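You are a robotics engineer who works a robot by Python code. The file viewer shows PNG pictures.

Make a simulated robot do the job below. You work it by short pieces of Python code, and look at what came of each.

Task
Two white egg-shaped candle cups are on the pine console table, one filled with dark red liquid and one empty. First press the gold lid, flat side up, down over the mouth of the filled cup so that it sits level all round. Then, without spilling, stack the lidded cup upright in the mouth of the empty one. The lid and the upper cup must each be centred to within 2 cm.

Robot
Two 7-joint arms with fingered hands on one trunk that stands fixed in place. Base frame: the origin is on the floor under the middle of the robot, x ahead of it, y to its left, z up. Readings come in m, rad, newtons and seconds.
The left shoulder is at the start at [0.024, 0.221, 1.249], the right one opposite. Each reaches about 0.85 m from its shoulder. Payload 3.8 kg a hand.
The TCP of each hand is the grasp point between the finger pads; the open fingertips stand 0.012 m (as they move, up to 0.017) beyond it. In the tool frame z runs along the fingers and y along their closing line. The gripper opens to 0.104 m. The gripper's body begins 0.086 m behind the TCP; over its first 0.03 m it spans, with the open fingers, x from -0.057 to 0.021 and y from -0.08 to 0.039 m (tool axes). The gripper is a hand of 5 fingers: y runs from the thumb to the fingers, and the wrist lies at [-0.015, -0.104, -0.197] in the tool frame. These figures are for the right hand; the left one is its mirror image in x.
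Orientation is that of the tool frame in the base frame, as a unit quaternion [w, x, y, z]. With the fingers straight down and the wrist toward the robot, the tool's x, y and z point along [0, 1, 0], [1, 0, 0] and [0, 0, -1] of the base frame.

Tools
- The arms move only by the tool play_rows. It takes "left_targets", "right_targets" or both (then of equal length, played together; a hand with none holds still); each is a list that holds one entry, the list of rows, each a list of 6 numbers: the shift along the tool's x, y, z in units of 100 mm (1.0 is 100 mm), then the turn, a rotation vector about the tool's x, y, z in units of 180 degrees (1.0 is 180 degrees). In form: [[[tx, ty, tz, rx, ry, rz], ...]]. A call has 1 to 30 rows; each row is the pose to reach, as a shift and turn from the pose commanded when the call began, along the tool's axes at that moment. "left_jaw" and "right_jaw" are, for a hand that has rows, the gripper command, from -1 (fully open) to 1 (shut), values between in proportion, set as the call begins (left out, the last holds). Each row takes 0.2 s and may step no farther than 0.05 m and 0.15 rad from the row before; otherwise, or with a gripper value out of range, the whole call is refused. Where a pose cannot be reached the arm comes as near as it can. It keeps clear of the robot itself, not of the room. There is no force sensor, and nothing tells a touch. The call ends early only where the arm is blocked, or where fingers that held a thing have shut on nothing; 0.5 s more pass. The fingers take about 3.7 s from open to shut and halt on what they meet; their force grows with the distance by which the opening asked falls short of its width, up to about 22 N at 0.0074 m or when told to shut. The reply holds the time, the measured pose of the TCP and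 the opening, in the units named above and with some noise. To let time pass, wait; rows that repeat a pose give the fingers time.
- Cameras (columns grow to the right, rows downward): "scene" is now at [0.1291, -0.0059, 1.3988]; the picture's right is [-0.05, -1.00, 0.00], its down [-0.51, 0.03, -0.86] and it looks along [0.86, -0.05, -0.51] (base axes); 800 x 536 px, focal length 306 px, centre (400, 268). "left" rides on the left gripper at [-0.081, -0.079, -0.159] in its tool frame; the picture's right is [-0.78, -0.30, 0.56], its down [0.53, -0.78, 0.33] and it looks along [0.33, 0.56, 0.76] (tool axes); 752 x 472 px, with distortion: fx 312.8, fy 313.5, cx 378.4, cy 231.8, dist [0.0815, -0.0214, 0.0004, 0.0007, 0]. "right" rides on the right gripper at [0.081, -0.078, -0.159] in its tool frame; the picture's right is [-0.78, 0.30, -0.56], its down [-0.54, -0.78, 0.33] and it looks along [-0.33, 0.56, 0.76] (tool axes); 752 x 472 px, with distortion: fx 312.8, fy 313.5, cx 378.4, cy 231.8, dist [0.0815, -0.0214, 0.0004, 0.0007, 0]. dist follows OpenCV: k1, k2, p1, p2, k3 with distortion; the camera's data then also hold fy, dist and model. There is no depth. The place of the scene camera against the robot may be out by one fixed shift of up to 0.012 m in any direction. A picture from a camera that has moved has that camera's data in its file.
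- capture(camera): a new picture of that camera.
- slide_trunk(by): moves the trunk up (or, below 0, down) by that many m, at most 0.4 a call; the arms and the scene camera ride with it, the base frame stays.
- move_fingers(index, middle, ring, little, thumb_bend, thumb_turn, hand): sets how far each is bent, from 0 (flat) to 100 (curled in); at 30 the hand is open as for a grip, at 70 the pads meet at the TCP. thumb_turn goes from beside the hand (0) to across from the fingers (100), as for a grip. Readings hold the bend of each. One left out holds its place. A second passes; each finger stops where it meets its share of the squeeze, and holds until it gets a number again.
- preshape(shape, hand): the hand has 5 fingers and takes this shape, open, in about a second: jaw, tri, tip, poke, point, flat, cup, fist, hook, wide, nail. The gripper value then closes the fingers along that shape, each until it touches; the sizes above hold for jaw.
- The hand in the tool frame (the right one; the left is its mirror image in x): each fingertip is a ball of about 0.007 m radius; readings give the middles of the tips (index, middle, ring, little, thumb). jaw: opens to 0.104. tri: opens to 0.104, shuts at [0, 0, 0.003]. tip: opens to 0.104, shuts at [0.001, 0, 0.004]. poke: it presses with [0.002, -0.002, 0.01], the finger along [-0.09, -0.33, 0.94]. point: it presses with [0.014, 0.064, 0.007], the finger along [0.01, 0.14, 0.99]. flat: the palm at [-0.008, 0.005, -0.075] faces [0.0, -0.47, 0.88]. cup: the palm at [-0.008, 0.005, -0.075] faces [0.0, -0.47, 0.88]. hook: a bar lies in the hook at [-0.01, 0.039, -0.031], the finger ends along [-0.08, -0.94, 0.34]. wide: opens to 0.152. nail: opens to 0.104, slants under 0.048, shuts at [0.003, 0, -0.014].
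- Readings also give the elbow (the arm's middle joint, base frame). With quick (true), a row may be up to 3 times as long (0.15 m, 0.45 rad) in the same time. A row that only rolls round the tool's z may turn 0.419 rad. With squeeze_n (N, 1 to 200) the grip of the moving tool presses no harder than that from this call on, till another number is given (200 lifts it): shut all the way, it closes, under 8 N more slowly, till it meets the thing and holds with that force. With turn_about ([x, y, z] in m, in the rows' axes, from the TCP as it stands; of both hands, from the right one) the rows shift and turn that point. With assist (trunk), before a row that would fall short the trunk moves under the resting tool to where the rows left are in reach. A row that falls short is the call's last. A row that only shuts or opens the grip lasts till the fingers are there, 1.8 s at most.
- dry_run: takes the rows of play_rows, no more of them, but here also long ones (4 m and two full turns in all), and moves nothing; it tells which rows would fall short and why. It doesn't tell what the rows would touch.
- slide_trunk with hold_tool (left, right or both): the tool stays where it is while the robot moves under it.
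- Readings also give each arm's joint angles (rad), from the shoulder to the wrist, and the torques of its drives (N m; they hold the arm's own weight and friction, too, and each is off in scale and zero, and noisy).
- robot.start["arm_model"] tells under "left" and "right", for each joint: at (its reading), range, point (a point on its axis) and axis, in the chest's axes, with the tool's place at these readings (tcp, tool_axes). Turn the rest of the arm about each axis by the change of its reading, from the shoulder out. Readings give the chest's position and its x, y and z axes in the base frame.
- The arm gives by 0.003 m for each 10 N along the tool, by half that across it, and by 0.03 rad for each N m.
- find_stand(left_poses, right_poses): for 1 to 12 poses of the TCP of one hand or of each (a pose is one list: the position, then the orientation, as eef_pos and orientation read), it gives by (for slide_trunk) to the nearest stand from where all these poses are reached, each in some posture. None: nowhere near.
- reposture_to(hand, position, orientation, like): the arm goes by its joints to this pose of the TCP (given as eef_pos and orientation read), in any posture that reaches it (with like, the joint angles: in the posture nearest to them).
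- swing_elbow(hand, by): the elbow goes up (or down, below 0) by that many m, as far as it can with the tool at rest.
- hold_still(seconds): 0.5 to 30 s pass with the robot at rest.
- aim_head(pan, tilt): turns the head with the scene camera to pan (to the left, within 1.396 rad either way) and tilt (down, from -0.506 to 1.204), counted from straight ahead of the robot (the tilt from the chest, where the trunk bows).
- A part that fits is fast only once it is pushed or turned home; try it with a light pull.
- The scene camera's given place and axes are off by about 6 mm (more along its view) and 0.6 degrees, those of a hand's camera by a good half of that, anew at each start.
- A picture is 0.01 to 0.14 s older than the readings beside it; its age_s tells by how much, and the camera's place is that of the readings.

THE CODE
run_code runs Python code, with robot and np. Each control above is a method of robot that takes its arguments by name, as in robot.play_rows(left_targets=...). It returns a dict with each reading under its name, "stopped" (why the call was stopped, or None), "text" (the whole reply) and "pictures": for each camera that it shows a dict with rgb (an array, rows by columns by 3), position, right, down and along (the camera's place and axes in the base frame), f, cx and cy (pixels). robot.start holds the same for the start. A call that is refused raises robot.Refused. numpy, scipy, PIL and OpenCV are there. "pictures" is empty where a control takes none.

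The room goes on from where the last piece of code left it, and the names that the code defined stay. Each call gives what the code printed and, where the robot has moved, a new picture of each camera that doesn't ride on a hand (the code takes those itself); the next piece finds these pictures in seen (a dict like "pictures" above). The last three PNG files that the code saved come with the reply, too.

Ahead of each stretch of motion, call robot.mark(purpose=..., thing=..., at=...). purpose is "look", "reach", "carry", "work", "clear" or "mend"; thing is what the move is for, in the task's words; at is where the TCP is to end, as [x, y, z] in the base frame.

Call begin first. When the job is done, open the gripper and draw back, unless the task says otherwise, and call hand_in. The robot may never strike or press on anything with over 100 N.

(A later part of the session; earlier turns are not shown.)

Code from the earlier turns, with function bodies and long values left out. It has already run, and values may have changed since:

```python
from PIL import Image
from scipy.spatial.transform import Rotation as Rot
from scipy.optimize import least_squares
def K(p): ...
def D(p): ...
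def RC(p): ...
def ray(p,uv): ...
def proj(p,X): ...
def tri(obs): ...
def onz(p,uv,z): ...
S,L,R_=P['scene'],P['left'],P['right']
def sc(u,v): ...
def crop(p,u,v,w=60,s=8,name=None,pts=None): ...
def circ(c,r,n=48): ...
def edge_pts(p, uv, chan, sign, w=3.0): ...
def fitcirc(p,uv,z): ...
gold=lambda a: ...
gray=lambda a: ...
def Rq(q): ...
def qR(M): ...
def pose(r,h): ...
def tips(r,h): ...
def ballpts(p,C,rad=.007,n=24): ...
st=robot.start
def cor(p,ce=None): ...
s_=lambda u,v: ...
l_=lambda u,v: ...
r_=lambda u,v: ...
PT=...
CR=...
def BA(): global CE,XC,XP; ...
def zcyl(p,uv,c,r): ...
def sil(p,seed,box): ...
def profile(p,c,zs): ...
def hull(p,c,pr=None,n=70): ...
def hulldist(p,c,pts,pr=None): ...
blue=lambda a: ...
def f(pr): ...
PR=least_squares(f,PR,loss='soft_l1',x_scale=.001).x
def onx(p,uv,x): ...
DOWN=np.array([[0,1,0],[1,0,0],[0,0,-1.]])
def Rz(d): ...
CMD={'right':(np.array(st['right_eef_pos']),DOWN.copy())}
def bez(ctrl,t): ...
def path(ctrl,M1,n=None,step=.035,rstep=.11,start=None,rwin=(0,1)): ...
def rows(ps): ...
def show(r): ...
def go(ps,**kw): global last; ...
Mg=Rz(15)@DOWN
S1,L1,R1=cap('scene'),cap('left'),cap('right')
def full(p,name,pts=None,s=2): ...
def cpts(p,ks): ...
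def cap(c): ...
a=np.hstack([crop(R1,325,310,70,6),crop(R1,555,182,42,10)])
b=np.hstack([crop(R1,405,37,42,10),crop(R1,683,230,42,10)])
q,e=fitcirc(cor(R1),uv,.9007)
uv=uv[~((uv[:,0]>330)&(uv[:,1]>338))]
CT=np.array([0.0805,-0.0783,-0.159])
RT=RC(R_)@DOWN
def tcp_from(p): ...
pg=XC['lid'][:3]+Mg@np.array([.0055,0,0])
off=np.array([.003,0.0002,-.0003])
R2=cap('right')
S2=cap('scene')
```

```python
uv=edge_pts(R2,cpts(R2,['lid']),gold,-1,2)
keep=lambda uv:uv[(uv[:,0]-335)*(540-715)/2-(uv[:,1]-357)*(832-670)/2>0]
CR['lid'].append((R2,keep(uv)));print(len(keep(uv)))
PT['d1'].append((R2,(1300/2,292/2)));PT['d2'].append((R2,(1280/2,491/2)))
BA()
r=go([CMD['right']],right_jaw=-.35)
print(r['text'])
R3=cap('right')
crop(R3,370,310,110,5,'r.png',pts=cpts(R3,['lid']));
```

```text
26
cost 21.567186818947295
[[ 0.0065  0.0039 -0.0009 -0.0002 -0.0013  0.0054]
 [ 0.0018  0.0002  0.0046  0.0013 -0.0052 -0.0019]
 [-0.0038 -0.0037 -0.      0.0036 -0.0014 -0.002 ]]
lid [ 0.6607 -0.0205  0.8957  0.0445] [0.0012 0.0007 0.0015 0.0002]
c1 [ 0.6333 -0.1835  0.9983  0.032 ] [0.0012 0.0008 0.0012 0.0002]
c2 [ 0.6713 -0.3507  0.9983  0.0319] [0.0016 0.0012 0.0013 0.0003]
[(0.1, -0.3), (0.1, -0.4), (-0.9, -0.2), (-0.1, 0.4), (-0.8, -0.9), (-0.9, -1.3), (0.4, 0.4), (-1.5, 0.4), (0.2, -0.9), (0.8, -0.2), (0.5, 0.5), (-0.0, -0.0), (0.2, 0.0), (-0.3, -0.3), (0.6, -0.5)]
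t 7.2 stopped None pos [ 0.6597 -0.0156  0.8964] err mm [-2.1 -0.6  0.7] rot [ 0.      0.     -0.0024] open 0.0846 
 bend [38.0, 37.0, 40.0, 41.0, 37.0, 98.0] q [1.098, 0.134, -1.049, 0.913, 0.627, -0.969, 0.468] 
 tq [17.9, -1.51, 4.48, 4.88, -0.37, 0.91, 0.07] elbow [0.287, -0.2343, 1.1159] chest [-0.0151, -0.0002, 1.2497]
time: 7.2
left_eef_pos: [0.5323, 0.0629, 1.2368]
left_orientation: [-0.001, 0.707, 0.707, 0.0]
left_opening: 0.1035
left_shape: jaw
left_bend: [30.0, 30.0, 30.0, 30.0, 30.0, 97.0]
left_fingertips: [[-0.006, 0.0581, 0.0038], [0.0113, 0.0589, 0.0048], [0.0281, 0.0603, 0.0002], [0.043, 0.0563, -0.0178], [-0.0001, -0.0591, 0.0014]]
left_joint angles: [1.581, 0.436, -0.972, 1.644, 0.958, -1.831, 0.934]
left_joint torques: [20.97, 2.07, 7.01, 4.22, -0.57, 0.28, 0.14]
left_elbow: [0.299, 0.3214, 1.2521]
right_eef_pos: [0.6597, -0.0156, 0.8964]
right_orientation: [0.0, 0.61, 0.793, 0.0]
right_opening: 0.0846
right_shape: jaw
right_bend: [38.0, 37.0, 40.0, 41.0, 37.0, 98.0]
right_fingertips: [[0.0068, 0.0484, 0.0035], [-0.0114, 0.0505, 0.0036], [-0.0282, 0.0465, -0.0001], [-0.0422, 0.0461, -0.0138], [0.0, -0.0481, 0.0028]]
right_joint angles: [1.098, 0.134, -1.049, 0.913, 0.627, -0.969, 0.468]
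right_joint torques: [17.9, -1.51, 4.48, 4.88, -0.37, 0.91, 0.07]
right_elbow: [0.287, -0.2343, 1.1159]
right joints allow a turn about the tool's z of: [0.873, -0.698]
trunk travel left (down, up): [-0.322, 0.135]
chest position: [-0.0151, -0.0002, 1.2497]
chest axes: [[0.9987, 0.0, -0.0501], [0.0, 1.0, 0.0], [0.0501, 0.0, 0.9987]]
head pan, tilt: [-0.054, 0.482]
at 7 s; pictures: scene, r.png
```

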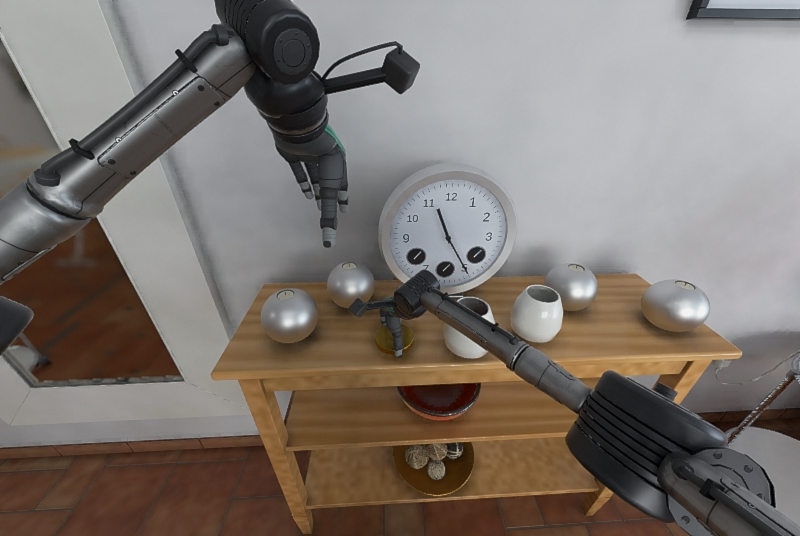

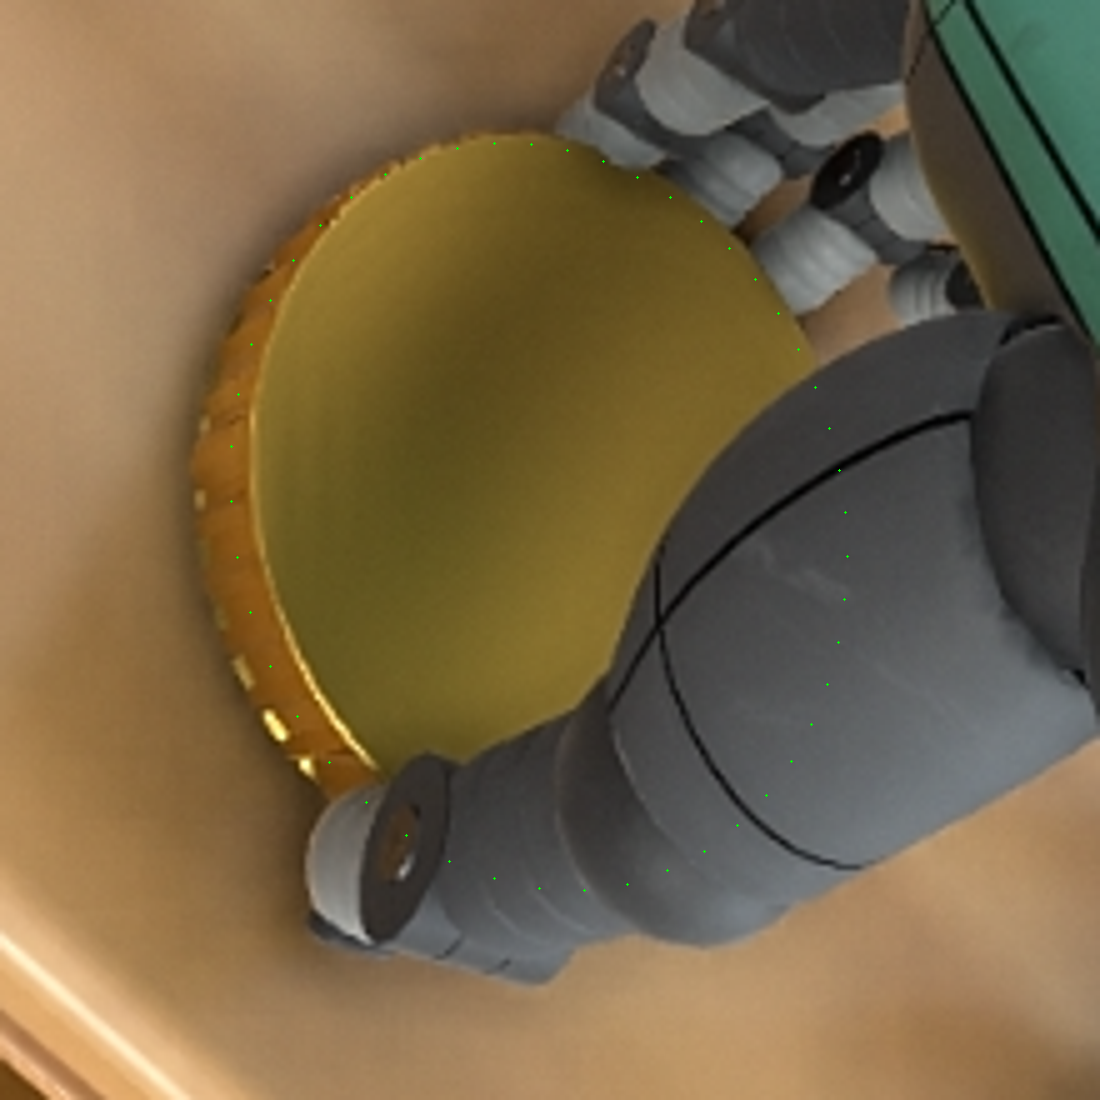

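```python
def fit5(p,uv,c0,r,tilt_sig=.05,z_sig=.01):
    d=ray(p,uv);o=p['position']
    def f(x):
        n=np.array([x[3],x[4],1.]);n/=np.linalg.norm(n);t=((x[:3]-o)@n)/(d@n);Y=o+d*t[:,None]
        return np.r_[(np.linalg.norm(Y-x[:3],axis=1)-r)/.0002,x[3:]/tilt_sig,(x[2]-c0[2])/z_sig]
    o_=least_squares(f,[*c0,0,0],loss='soft_l1',x_scale=.001)
    return o_.x,np.sqrt(np.diag(np.linalg.inv(o_.jac.T@o_.jac)))
uv=np.array([(500,132),(560,137),(430,150),(360,198),(300,272),(265,360),(253,450),(260,550),(288,640),(330,715),(370,762),(650,170),(735,232),(795,315)])/5+[260,200]
print(fitcirc(cor(R3),uv,.8957),fit5(cor(R3),uv,XC['lid'][:3],.0445),tcp_from(R3)[0])
q,_=fitcirc(cor(R3),uv,.8957);lid_off=np.array([q[0],q[1],.8957])-tcp_from(R3)[0];print(lid_off)
seat=XC['c1'][:3]-lid_off+[0,0,.003]
hov=seat+[0,0,.062]+[.0015,0,0]
p0=CMD['right'][0]
ps=path([p0+[0,0,.10],p0*[.7,.7,0]+hov*[.3,.3,0]+[0,0,1.085],hov],Mg,step=.026)
li=tips(last,'left')
for p,M in ps:
    cam=p+M@(CT-.012*RT[2]);print(p,'cam-left',np.linalg.norm(li-cam,axis=1).min().round(3),'lid-cup',(np.linalg.norm((p+lid_off-XC['c1'][:3])[:2])).round(3))
```

```text
(array([ 0.6635, -0.0211,  0.0444]), np.float64(0.00017891276687194424)) (array([ 0.6646, -0.0215,  0.8937, -0.0176, -0.0125]), array([0.0011, 0.0003, 0.0019, 0.0182, 0.0092])) [ 0.6597 -0.0156  0.8941]
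[ 0.0039 -0.0055  0.0016]
[ 0.6618 -0.0152  0.9073] cam-left 0.161 lid-cup 0.166
[ 0.6616 -0.0162  0.9223] cam-left 0.147 lid-cup 0.165
[ 0.6611 -0.0184  0.9402] cam-left 0.13 lid-cup 0.163
[ 0.6604 -0.0227  0.9606] cam-left 0.111 lid-cup 0.158
[ 0.659  -0.0295  0.9825] cam-left 0.093 lid-cup 0.151
[ 0.6571 -0.0398  1.0046] cam-left 0.08 lid-cup 0.141
[ 0.6544 -0.054   1.0253] cam-left 0.076 lid-cup 0.126
[ 0.651  -0.072   1.0426] cam-left 0.085 lid-cup 0.108
[ 0.6471 -0.0926  1.0551] cam-left 0.102 lid-cup 0.087
[ 0.6431 -0.114   1.0623] cam-left 0.123 lid-cup 0.065
[ 0.6392 -0.1343  1.0652] cam-left 0.143 lid-cup 0.045
[ 0.6359 -0.1521  1.0652] cam-left 0.16 lid-cup 0.027
[ 0.6331 -0.1667  1.0637] cam-left 0.175 lid-cup 0.012
[ 0.631  -0.178   1.0617] cam-left 0.186 lid-cup 0.001
at 7 s; pictures: none, as the robot has not moved
```

```python
robot.mark(purpose='carry',thing='gold lid',at=seat.tolist())
r=go(ps);print(r['right_fingertips'])
S4,L4,R4=cap('scene'),cap('left'),cap('right')
t4,M4=tcp_from(R4);print(t4,Rot.from_matrix(M4@Mg.T).as_rotvec())
def ov(p,lidc,ks=('c1',)):
    q=cor(p);return np.vstack([proj(q,circ(lidc,.0445))]+[hull(q,XC[k]) for k in ks]+[cpts(p,ks)])
crop(R4,350,310,120,5,'r.png',pts=ov(R4,t4+lid_off))
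Image.fromarray(np.hstack([crop(S4,470,300,70,6,pts=ov(S4,t4+lid_off)),crop(L4,670,140,84,5,pts=ov(L4,t4+lid_off))])).save('a.png')
full(R4,'b.png',proj(cor(R4),list(XP.values())))
```

```text
t 10.4 stopped None pos [ 0.6279 -0.1787  1.0617] err mm [-3.1 -0.7  0. ] rot [ 0.0016 -0.0012 -0.0024] open 0.0839 
 bend [38.0, 37.0, 40.0, 42.0, 39.0, 98.0] q [1.164, 0.621, -0.846, 1.436, 0.913, -1.314, 0.326] 
 tq [16.57, 2.2, 6.9, 4.1, -0.26, 0.83, 0.09] elbow [0.2591, -0.3713, 1.1548] chest [-0.0152, -0.0004, 1.2497]
[[0.0079, 0.0478, 0.0046], [-0.0114, 0.0505, 0.0036], [-0.0268, 0.0462, 0.0006], [-0.0422, 0.0461, -0.0138], [0.0, -0.0481, 0.0028]]
[ 0.6273 -0.1778  1.0607] [ 0.0012 -0.0031 -0.0018]
at 10 s; pictures: scene, r.png, a.png, b.png
```

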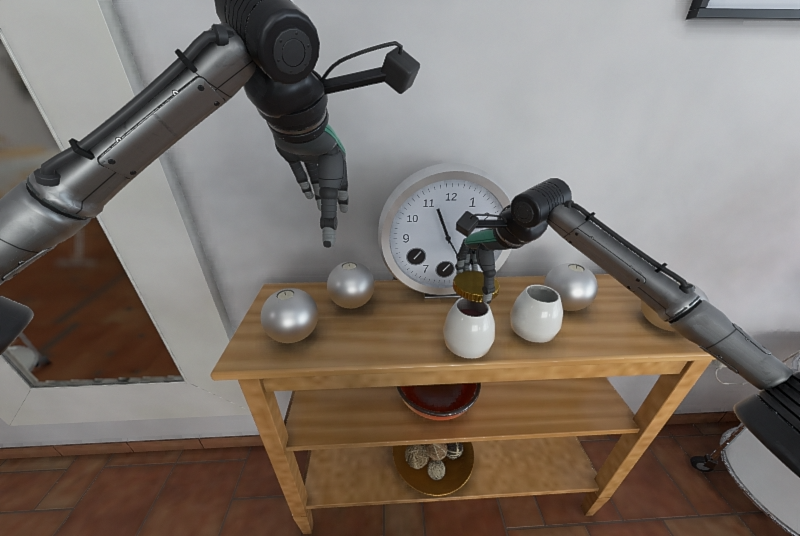

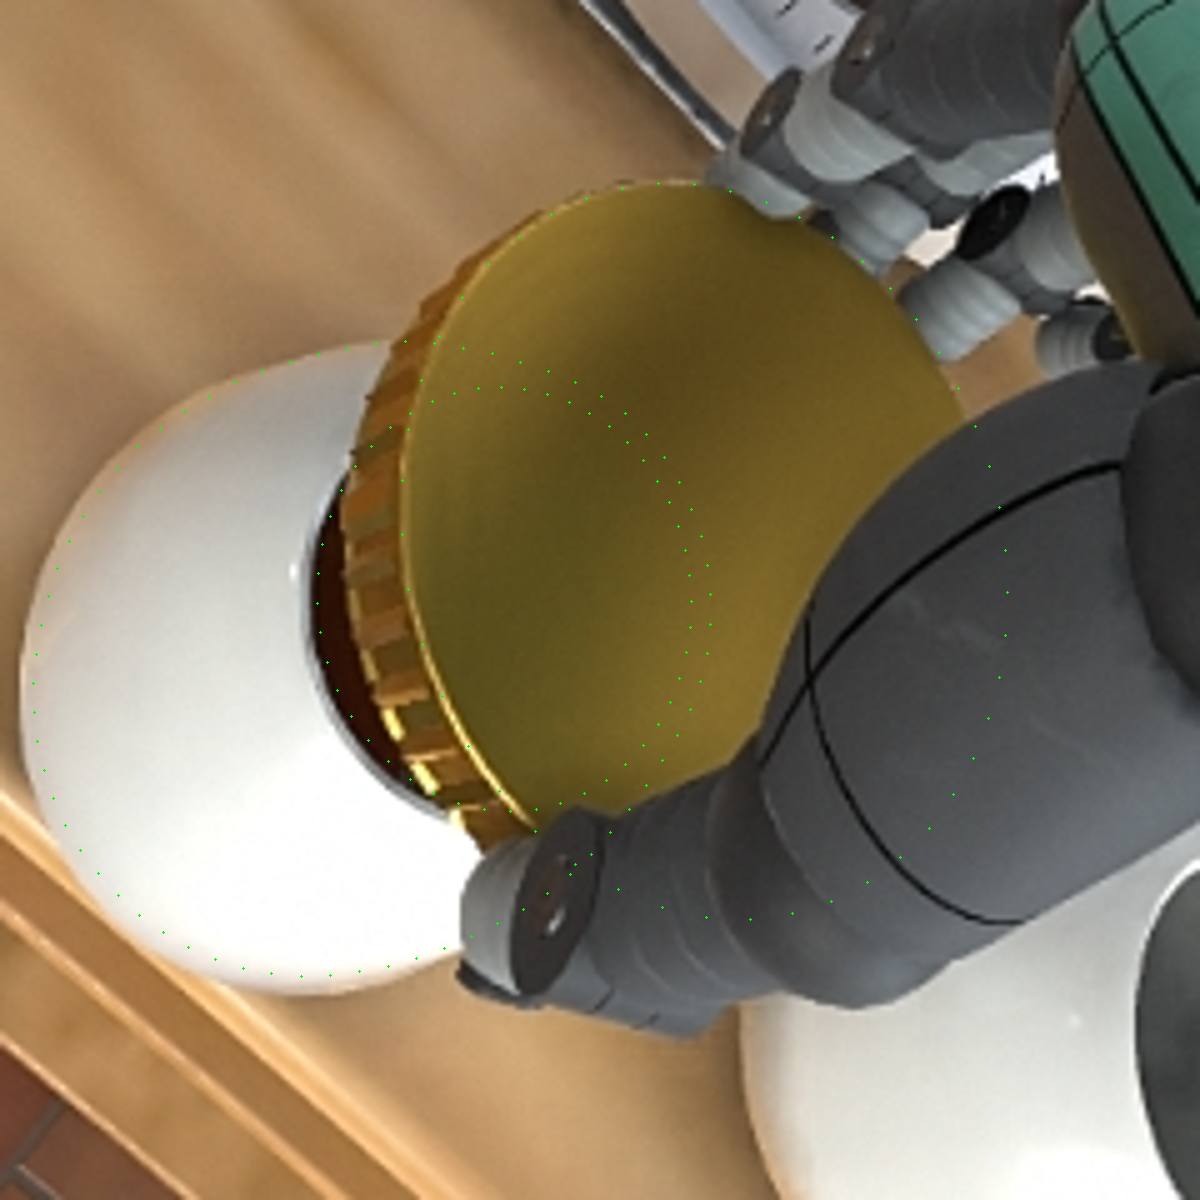

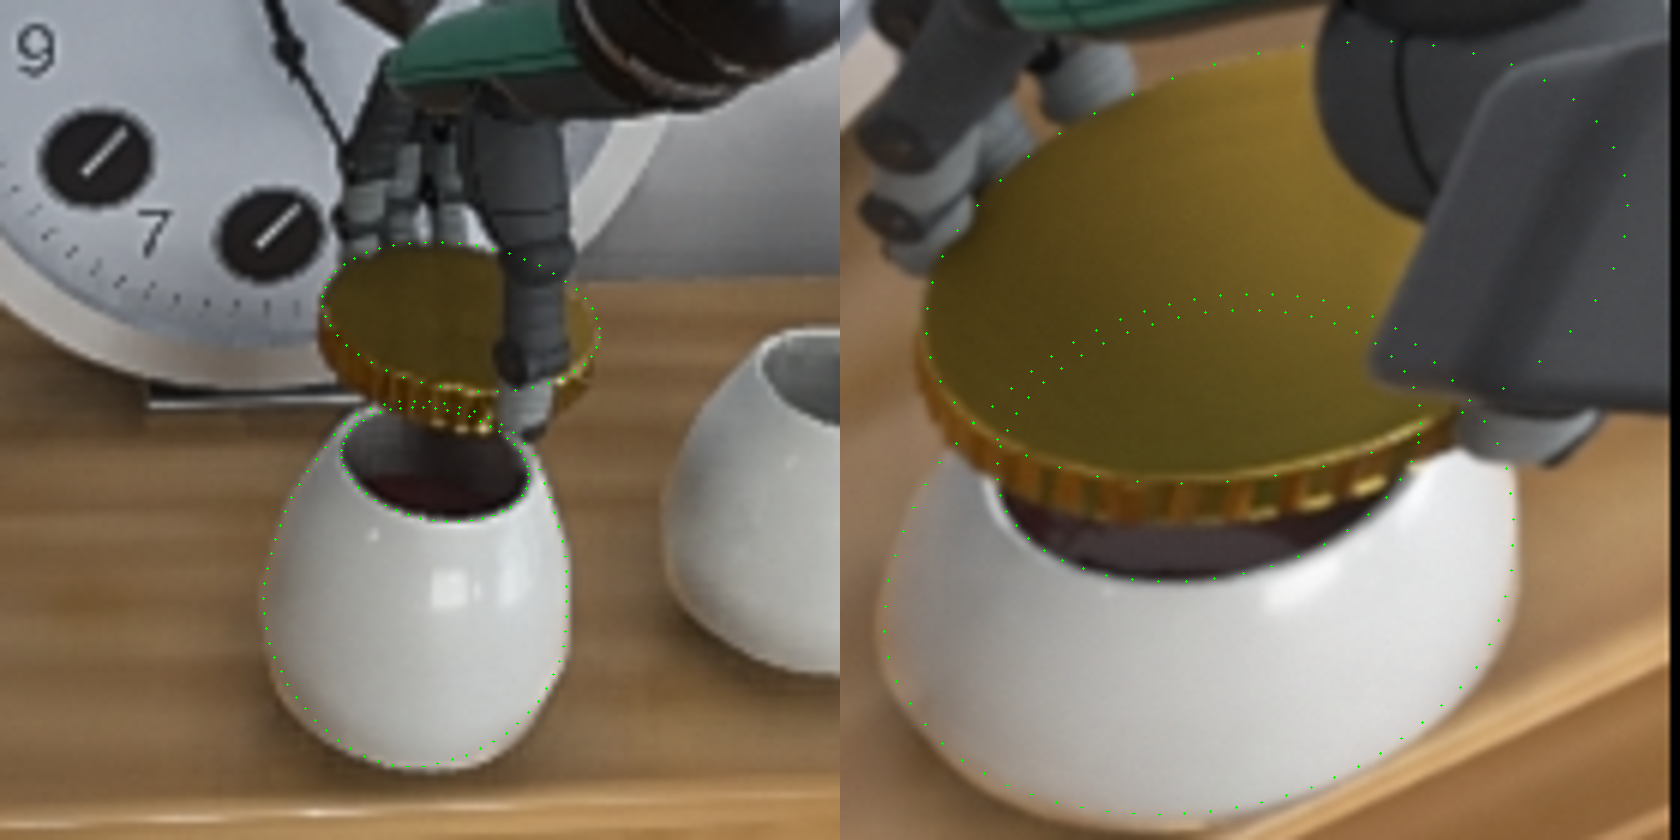

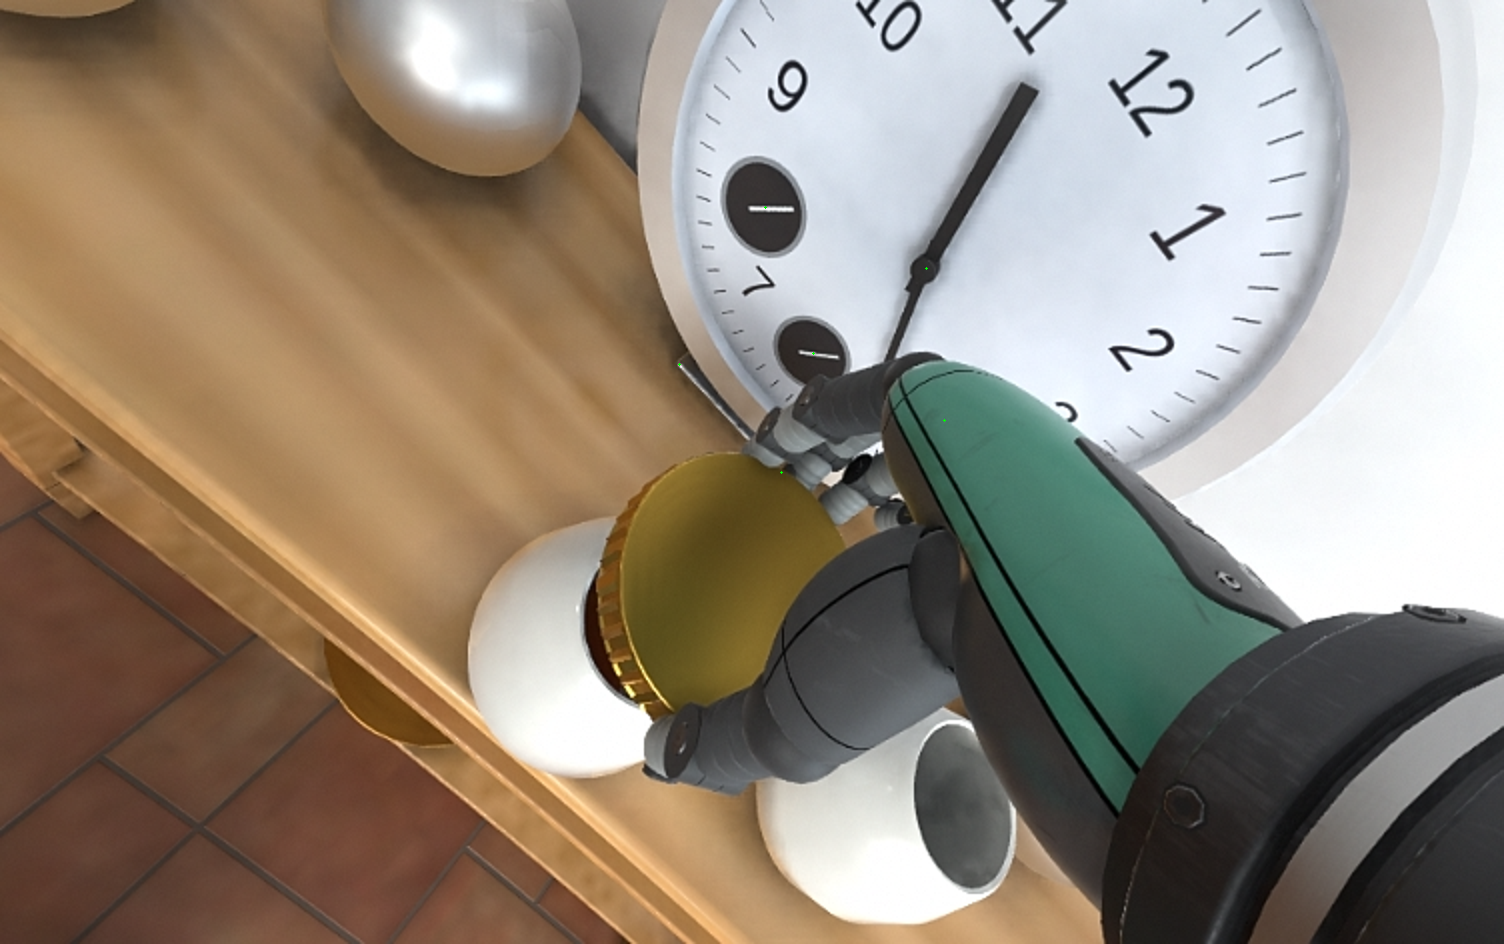

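```python
uv=edge_pts(R4,proj(cor(R4),circ(XC['c1'][:3],XC['c1'][3],96)),gray,1,2);uv=uv[(uv[:,1]>290)&(uv[:,1]<349)&(uv[:,0]<313)]
CR['c1'].append((R4,uv));print(len(uv))
uv=edge_pts(R4,cpts(R4,['c2']),gray,1,3);uv=uv[~((uv[:,0]>482)&(uv[:,1]<405))];print(fitcirc(cor(R4),uv,XC['c2'][2]))
CR['c2'].append((R4,uv))
PT['d1'].append((R4,(764.5/2,207/2)));PT['cc'].append((R4,(924.5/2,270/2)));PT['sl'].append((R4,(679.5/2,364/2)))
BA()
def fit5m(obs,c0,r):
    def f(x):
        n=np.array([x[3],x[4],1.]);n/=np.linalg.norm(n);res=[]
        for p,uv in obs:
            d=ray(p,uv);o=p['position'];t=((x[:3]-o)@n)/(d@n);Y=o+d*t[:,None]
            res.append((np.linalg.norm(Y-x[:3],axis=1)-r)*p['f']/t/.5)
        return np.concatenate(res)
    o_=least_squares(f,[*c0,0,0],loss='soft_l1',x_scale=.001)
    return o_.x,np.sqrt(np.diag(np.linalg.inv(o_.jac.T@o_.jac))),o_.cost
uR=np.array([(680,181),(600,193),(520,234),(460,300),(420,385),(403,480),(410,600),(440,695),(485,775),(525,822),(830,237),(890,285),(950,378)])/5+[230,190]
uL=(np.array([(1290,47),(1200,66),(1150,85),(1050,137),(945,250),(924,320),(945,385),(1020,448),(1100,473),(1200,480),(1300,466),(1420,425)])-[840,0])/5+[586,56]
uS=np.array([(321,300),(335,268),(420,242),(480,247),(590,305),(600,340),(580,373),(470,390),(410,379),(350,345)])/6+[400,230]
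lidf=fit5m([(cor(R4),uR),(cor(L4),uL),(cor(S4),uS)],t4+lid_off,.0445);print(lidf,t4+lid_off)
print(fit5m([(cor(R4),uR)],t4+lid_off,.0445))
HZ=np.array([-.118,-.106,-.094,-.082,-.070,-.058,-.046,-.034,-.022,-.010,0])
PR=PR+.0012
sat=lambda a:a[...,2]*.7+a[...,1]*.3
SO=[]
for p,k in [(S,'c1'),(S,'c2'),(R_,'c1'),(R_,'c2'),(L,'c1'),(R4,'c1'),(R4,'c2')]:
    q=cor(p);e=edge_pts(q,hull(q,XC[k]),gray,-1,2.5)
    if p is R4: e=e[e[:,0]<300] if k=='c1' else e[e[:,1]>410]
    SO.append((q,k,e))
def f(pr): return np.r_[np.concatenate([hulldist(p,XC[k],e,pr) for p,k,e in SO])/.3,np.diff(pr,3)/.003]
PR=least_squares(f,PR,loss='soft_l1',x_scale=.001).x;print(HZ,PR,sep='\n')
Image.fromarray(np.hstack([crop(R4,295,325,70,6,pts=hull(cor(R4),XC['c1'])),crop(R4,445,402,70,6,pts=hull(cor(R4),XC['c2']))])).save('a.png')
```

```text
22
(array([ 0.6707, -0.3513,  0.0324]), np.float64(0.00014606990588618418))
cost 26.508035781213827
[[ 0.0069  0.0025 -0.0016 -0.0009 -0.0016  0.0054]
 [ 0.0012  0.0001  0.0026  0.0014 -0.005  -0.002 ]
 [-0.0029 -0.0015 -0.0011  0.0043 -0.0015 -0.002 ]]
lid [ 0.6602 -0.0205  0.8964  0.0444] [0.001  0.0007 0.0013 0.0002]
c1 [ 0.6319 -0.1831  0.9993  0.032 ] [0.001  0.0008 0.0012 0.0002]
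c2 [ 0.6695 -0.3501  0.9993  0.032 ] [0.0013 0.0011 0.0012 0.0002]
[(-0.1, -0.4), (-0.1, -0.5), (-1.0, -0.3), (-0.1, -0.1), (-1.0, -1.2), (-1.1, -1.6), (0.3, 0.1), (-1.8, 0.1), (0.4, -0.8), (0.8, -0.1), (0.5, 0.5), (0.0, -0.1), (0.2, 0.0), (-0.4, -0.3), (0.6, -0.5)]
(array([ 0.6309, -0.1834,  1.0624,  0.0002, -0.0179]), array([0.0003, 0.0002, 0.0005, 0.0061, 0.0089]), np.float64(3.8463660370916566)) [ 0.6311 -0.1833  1.0624]
(array([ 0.6315, -0.1835,  1.0613, -0.0099, -0.0231]), array([0.0013, 0.0003, 0.0023, 0.0237, 0.0141]), np.float64(1.1990788634737124))
[-0.118 -0.106 -0.094 -0.082 -0.07  -0.058 -0.046 -0.034 -0.022 -0.01   0.   ]
[0.029  0.0429 0.051  0.0534 0.0557 0.0539 0.052  0.05   0.0454 0.0402 0.036 ]
at 10 s; pictures: a.png
```

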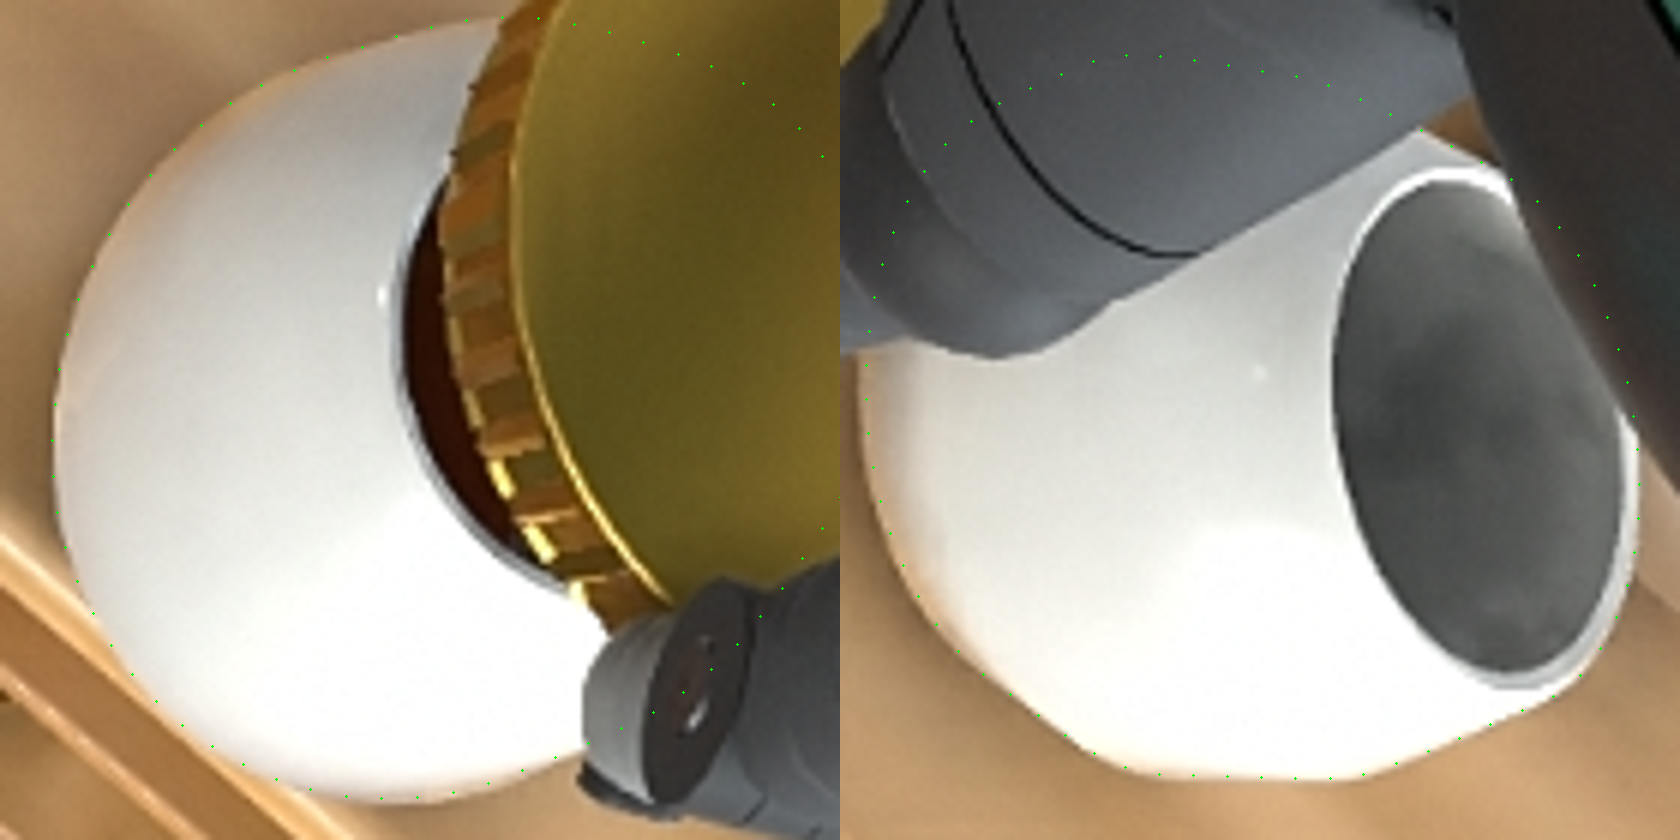

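```python
AM=st['arm_model']['right']
def fk(q,r=None):
    r=r or last;Rm=np.eye(3);t=np.zeros(3);pts=[];axs=[]
    for i in range(7):
        a=np.array(AM['axis'][i]);a=a/np.linalg.norm(a);p=np.array(AM['point'][i])
        pts.append(Rm@p+t);axs.append(Rm@a)
        Ri=Rot.from_rotvec(a*(q[i]-AM['at'][i])).as_matrix();t=t+Rm@(p-Ri@p);Rm=Rm@Ri
    C=np.array(r['chest axes']).T;c=np.array(r['chest position'])
    return c+C@(Rm@np.array(AM['tcp'])+t),C@Rm@np.array(AM['tool_axes']).T,c+np.array(pts)@C.T,np.array(axs)@C.T
def force(r,ref):
    p,M,pts,axs=fk(r['right_joint angles'],r);J=np.cross(axs,p-pts)
    w=1/np.array([.6,.6,.3,.3,.12,.12,.08])
    dt=np.array(r['right_joint torques'])-np.array(ref['right_joint torques'])
    return np.linalg.lstsq(J*w[:,None],dt*w,rcond=None)[0]
print(fk(last['right_joint angles'])[0])
ref=last
Ms=Rot.from_rotvec([-.012,0,0]).as_matrix()@Mg
pseat=CMD['right'][0]+[.0003,.0003,-.060]
robot.mark(purpose='carry',thing='gold lid',at=pseat.tolist())
r=go(path([pseat],Ms,n=7));print(force(r,ref),r['right_fingertips'])
def looklid():
    global S5,L5,R5,t5
    S5,L5,R5=cap('scene'),cap('left'),cap('right')
    t5,M5=tcp_from(R5);print(t5,t5-CMD['right'][0],Rot.from_matrix(M5@Mg.T).as_rotvec())
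    tgt=XC['c1'][:3]+[0,0,.003]
    crop(R5,350,320,120,5,'r.png',pts=ov(R5,tgt))
    Image.fromarray(np.hstack([crop(S5,470,320,42,10,pts=ov(S5,tgt)),crop(L5,660,160,70,6,pts=ov(L5,tgt))])).save('a.png')
looklid()
```

```text
[ 0.6281 -0.1787  1.0613]
t 12.1 stopped None pos [ 0.6299 -0.1783  1.002 ] err mm [-1.4 -0.6  0.3] rot [-0.0024  0.0009 -0.0024] open 0.0851 
 bend [38.0, 37.0, 40.0, 42.0, 37.0, 99.0] q [1.073, 0.614, -0.876, 1.414, 0.852, -1.215, 0.326] 
 tq [17.05, 1.55, 6.65, 4.37, -0.37, 0.82, 0.05] elbow [0.2492, -0.3714, 1.1336] chest [-0.0151, -0.0003, 1.2497]
[0.0834 0.1148 0.0441] [[0.0068, 0.0486, 0.0035], [-0.0114, 0.0505, 0.0036], [-0.0281, 0.0465, 0.0001], [-0.0422, 0.0461, -0.0138], [-0.0006, -0.0475, 0.0026]]
[ 0.6311 -0.1782  1.0012] [-0.0002 -0.0005 -0.0005] [-0.0174 -0.0006 -0.0018]
at 12 s; pictures: scene, r.png, a.png
```

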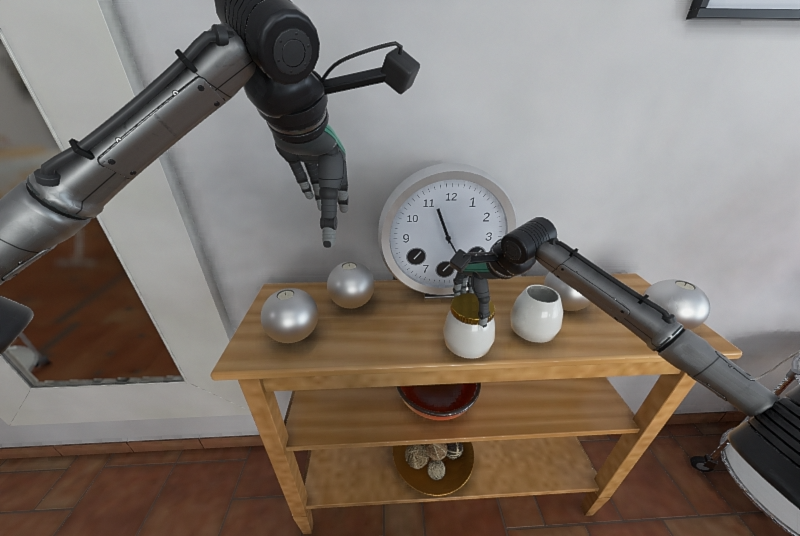

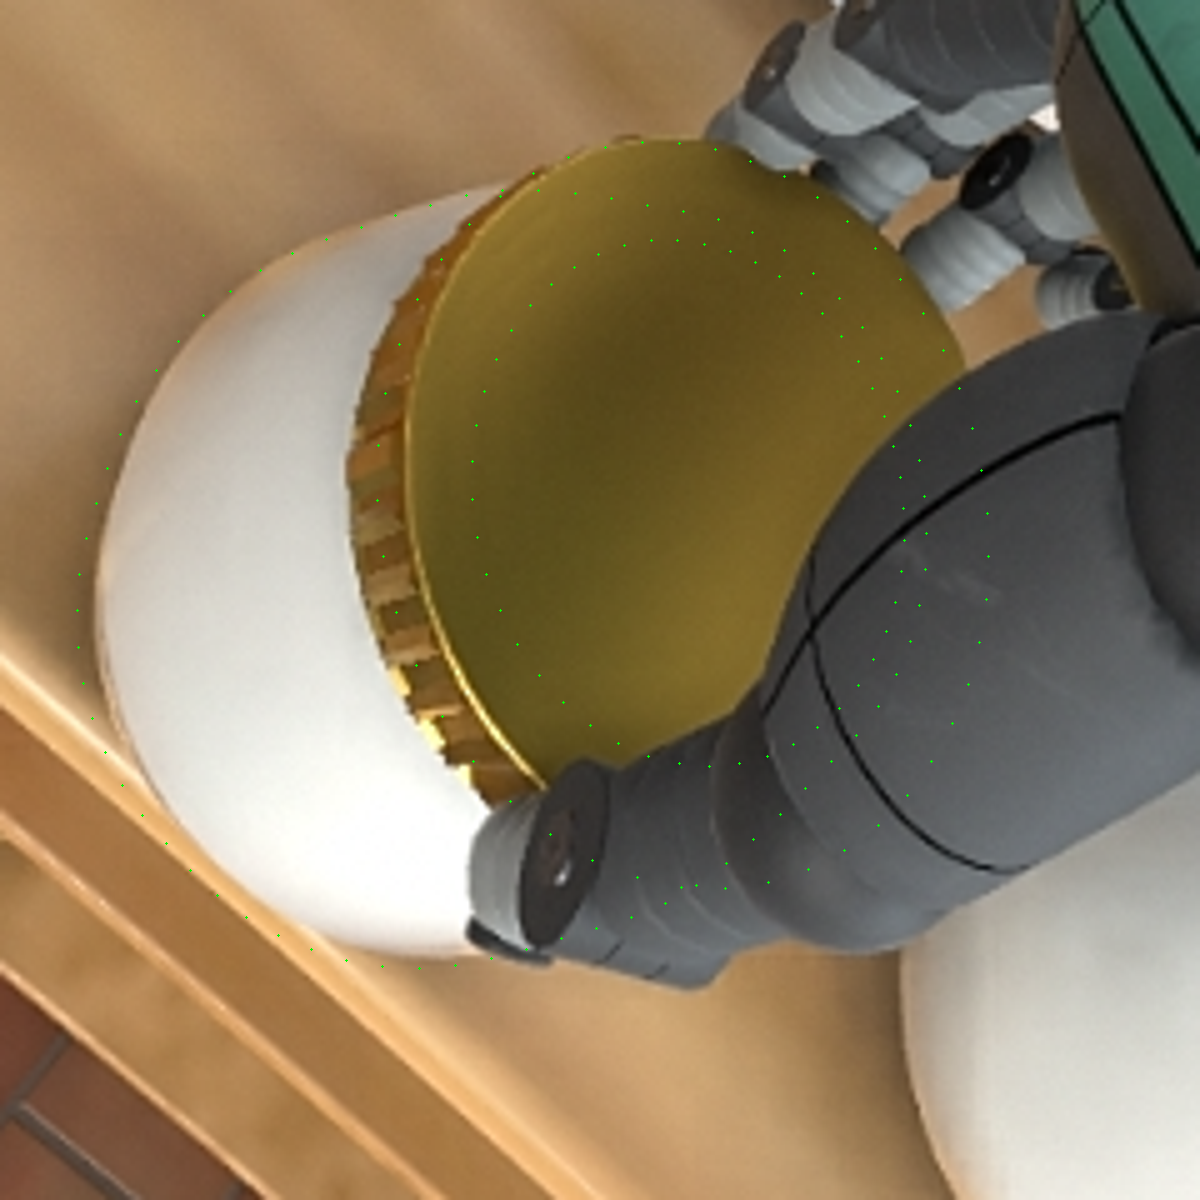

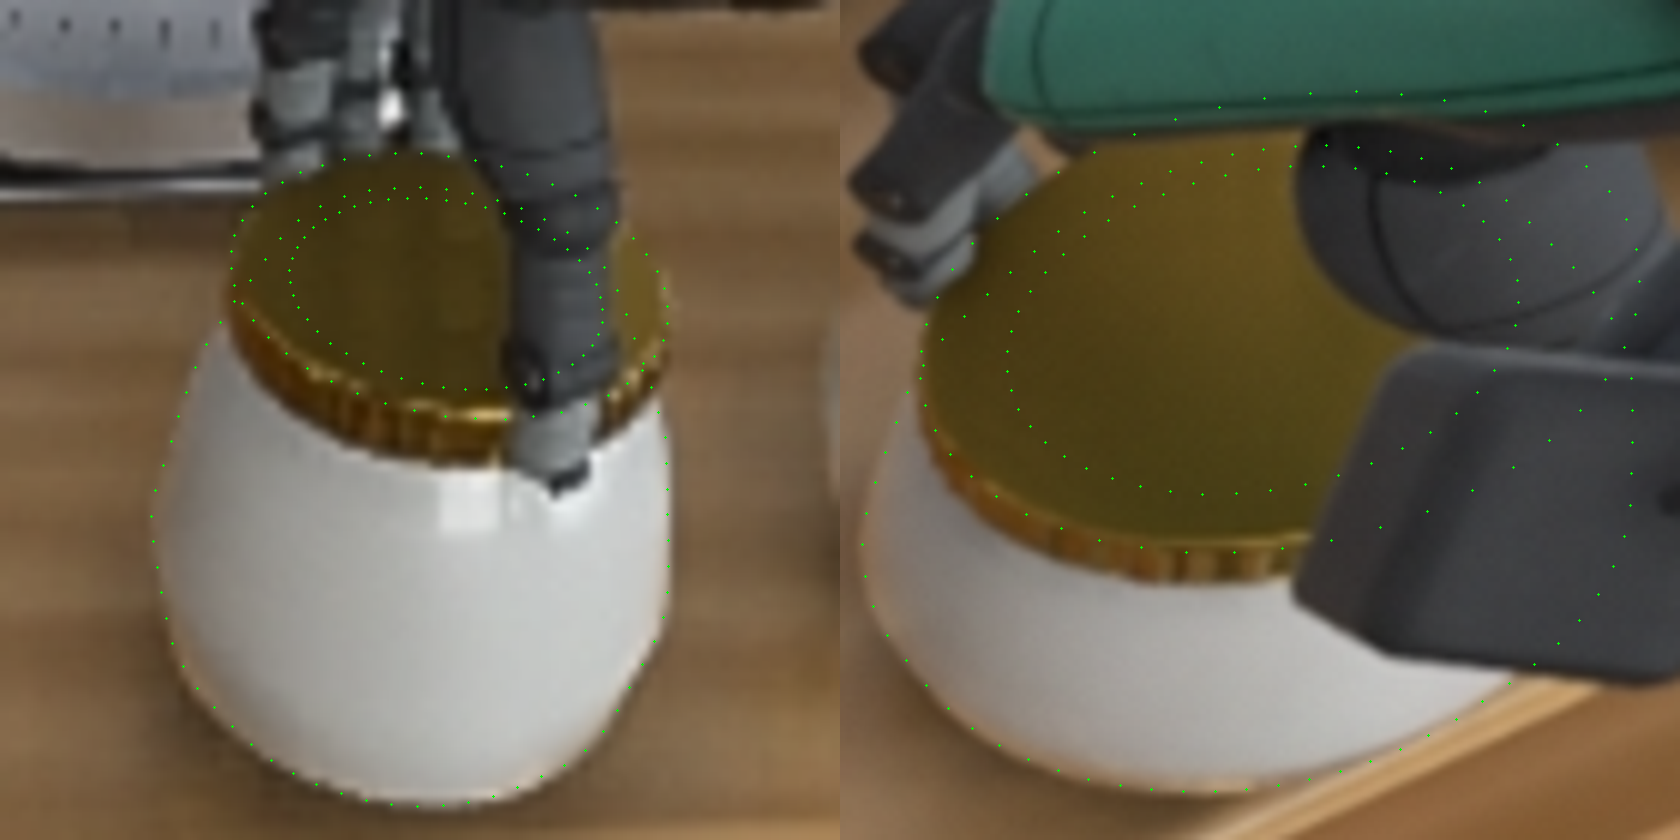

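```python
ref=last;Lseat,Sseat,Rseat=L5,S5,R5
robot.mark(purpose='work',thing='gold lid',at=(pseat+[0,0,-.003]).tolist())
r=go(path([pseat+[0,0,-.007]],Ms,n=4));print(force(r,ref),r['right_fingertips'])
looklid()
```

```text
t 13.1 stopped None pos [ 0.6303 -0.1774  0.999 ] err mm [-1.   0.3  4.3] rot [-0.0004 -0.0031 -0.0008] open 0.0848 
 bend [38.0, 37.0, 40.0, 42.0, 39.0, 98.0] q [1.07, 0.609, -0.876, 1.408, 0.846, -1.204, 0.325] 
 tq [11.83, 1.42, 4.22, 2.84, -0.05, 0.57, -0.04] elbow [0.2488, -0.3688, 1.1332] chest [-0.0165, 0.0011, 1.2498]
[ 2.0044  1.4316 -7.9295] [[0.0068, 0.0486, 0.0035], [-0.0114, 0.0505, 0.0036], [-0.0272, 0.0462, 0.0001], [-0.0422, 0.0461, -0.0138], [0.0, -0.049, 0.0031]]
[ 0.6297 -0.1787  0.9994] [-0.0016 -0.001   0.0047] [-0.0153 -0.0037 -0.0035]
at 13 s; pictures: scene, r.png, a.png
```

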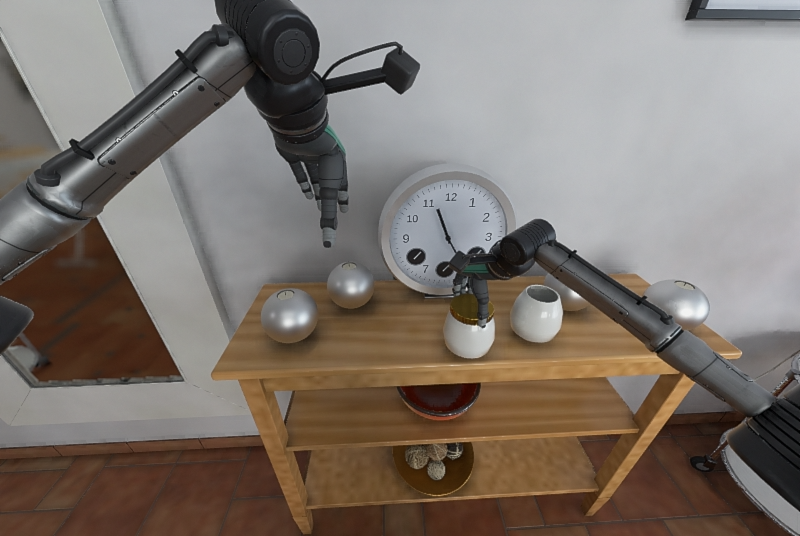

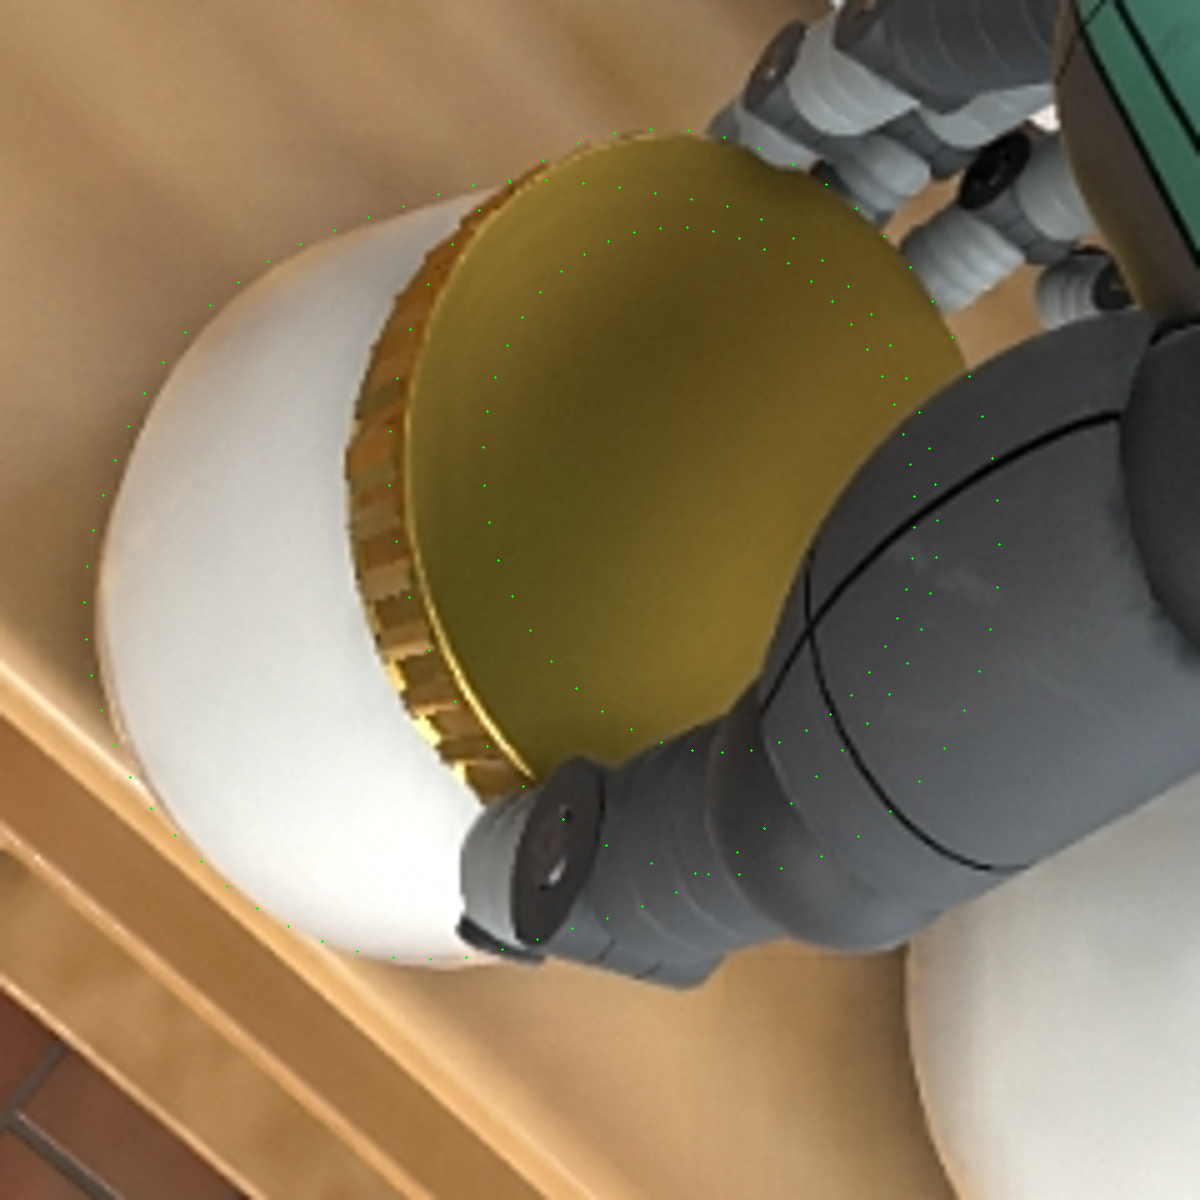

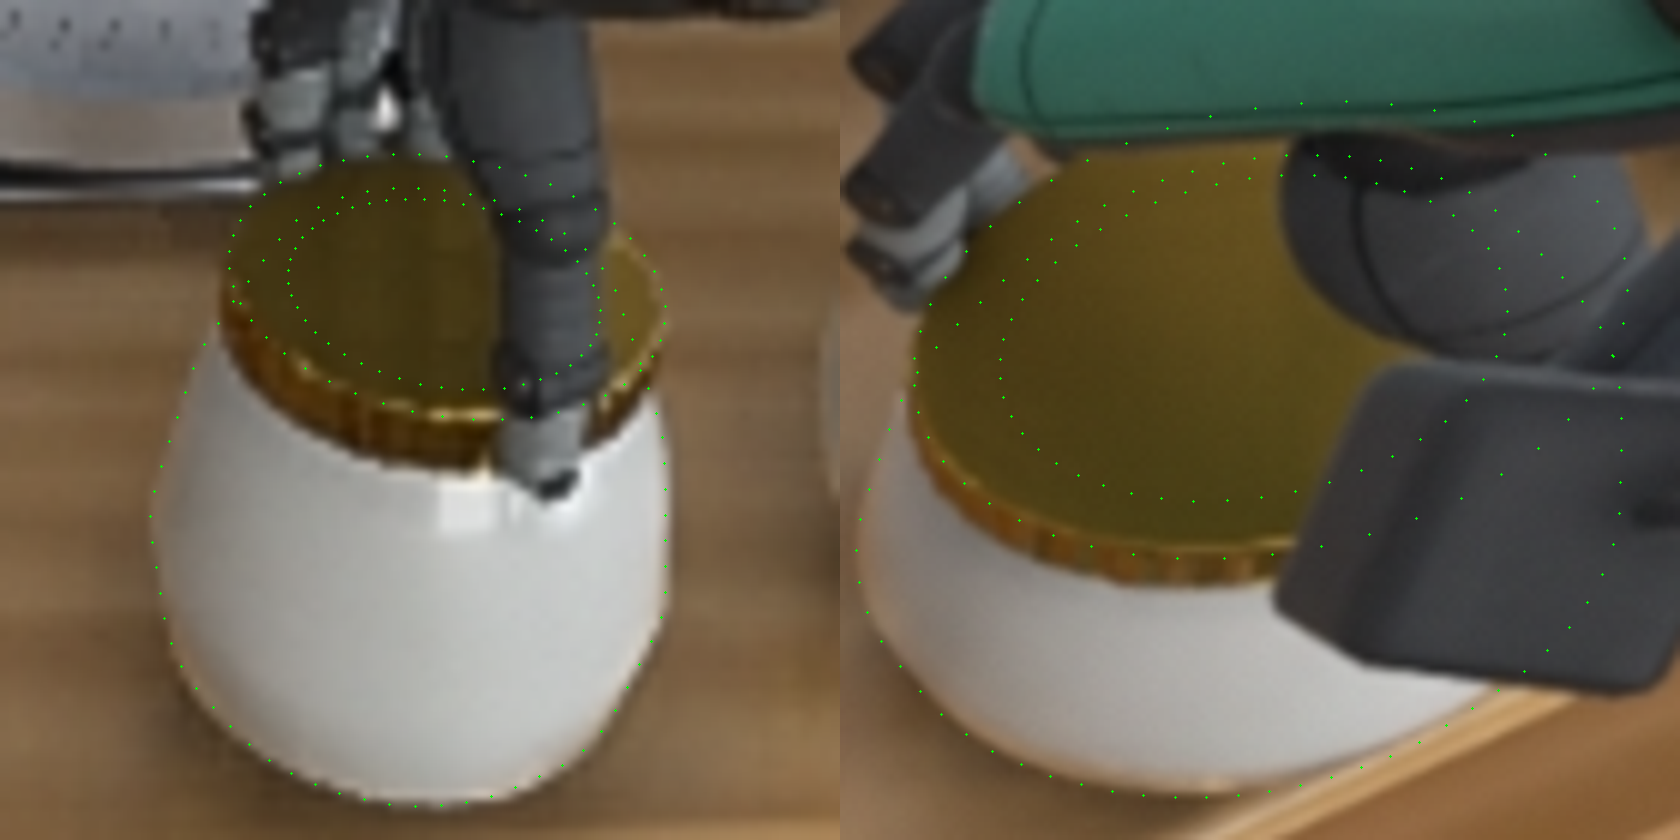

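```python
r=go(path([pseat+[0,-.0003,-.016]],Ms,n=4));print(force(r,ref),r['right_fingertips'])
looklid()
```

```text
t 14.3 stopped None pos [ 0.629  -0.1772  0.9988] err mm [-2.3  0.8 13.1] rot [-0.0025 -0.0091 -0.0036] open 0.0839 
 bend [38.0, 37.0, 40.0, 42.0, 39.0, 99.0] q [1.065, 0.609, -0.876, 1.408, 0.84, -1.197, 0.328] 
 tq [5.14, 0.98, -0.83, 0.91, 0.52, -0.88, -0.02] elbow [0.2518, -0.3698, 1.1305] chest [-0.0182, 0.0011, 1.2493]
[ -0.1147   2.2823 -19.2927] [[0.0068, 0.0486, 0.0035], [-0.0115, 0.0498, 0.0037], [-0.0286, 0.0457, -0.0006], [-0.0422, 0.0461, -0.0138], [-0.0009, -0.0478, 0.0021]]
[ 0.6297 -0.176   0.9977] [-0.0016  0.0019  0.012 ] [-0.0147 -0.0099 -0.0043]
at 14 s; pictures: scene, r.png, a.png
```

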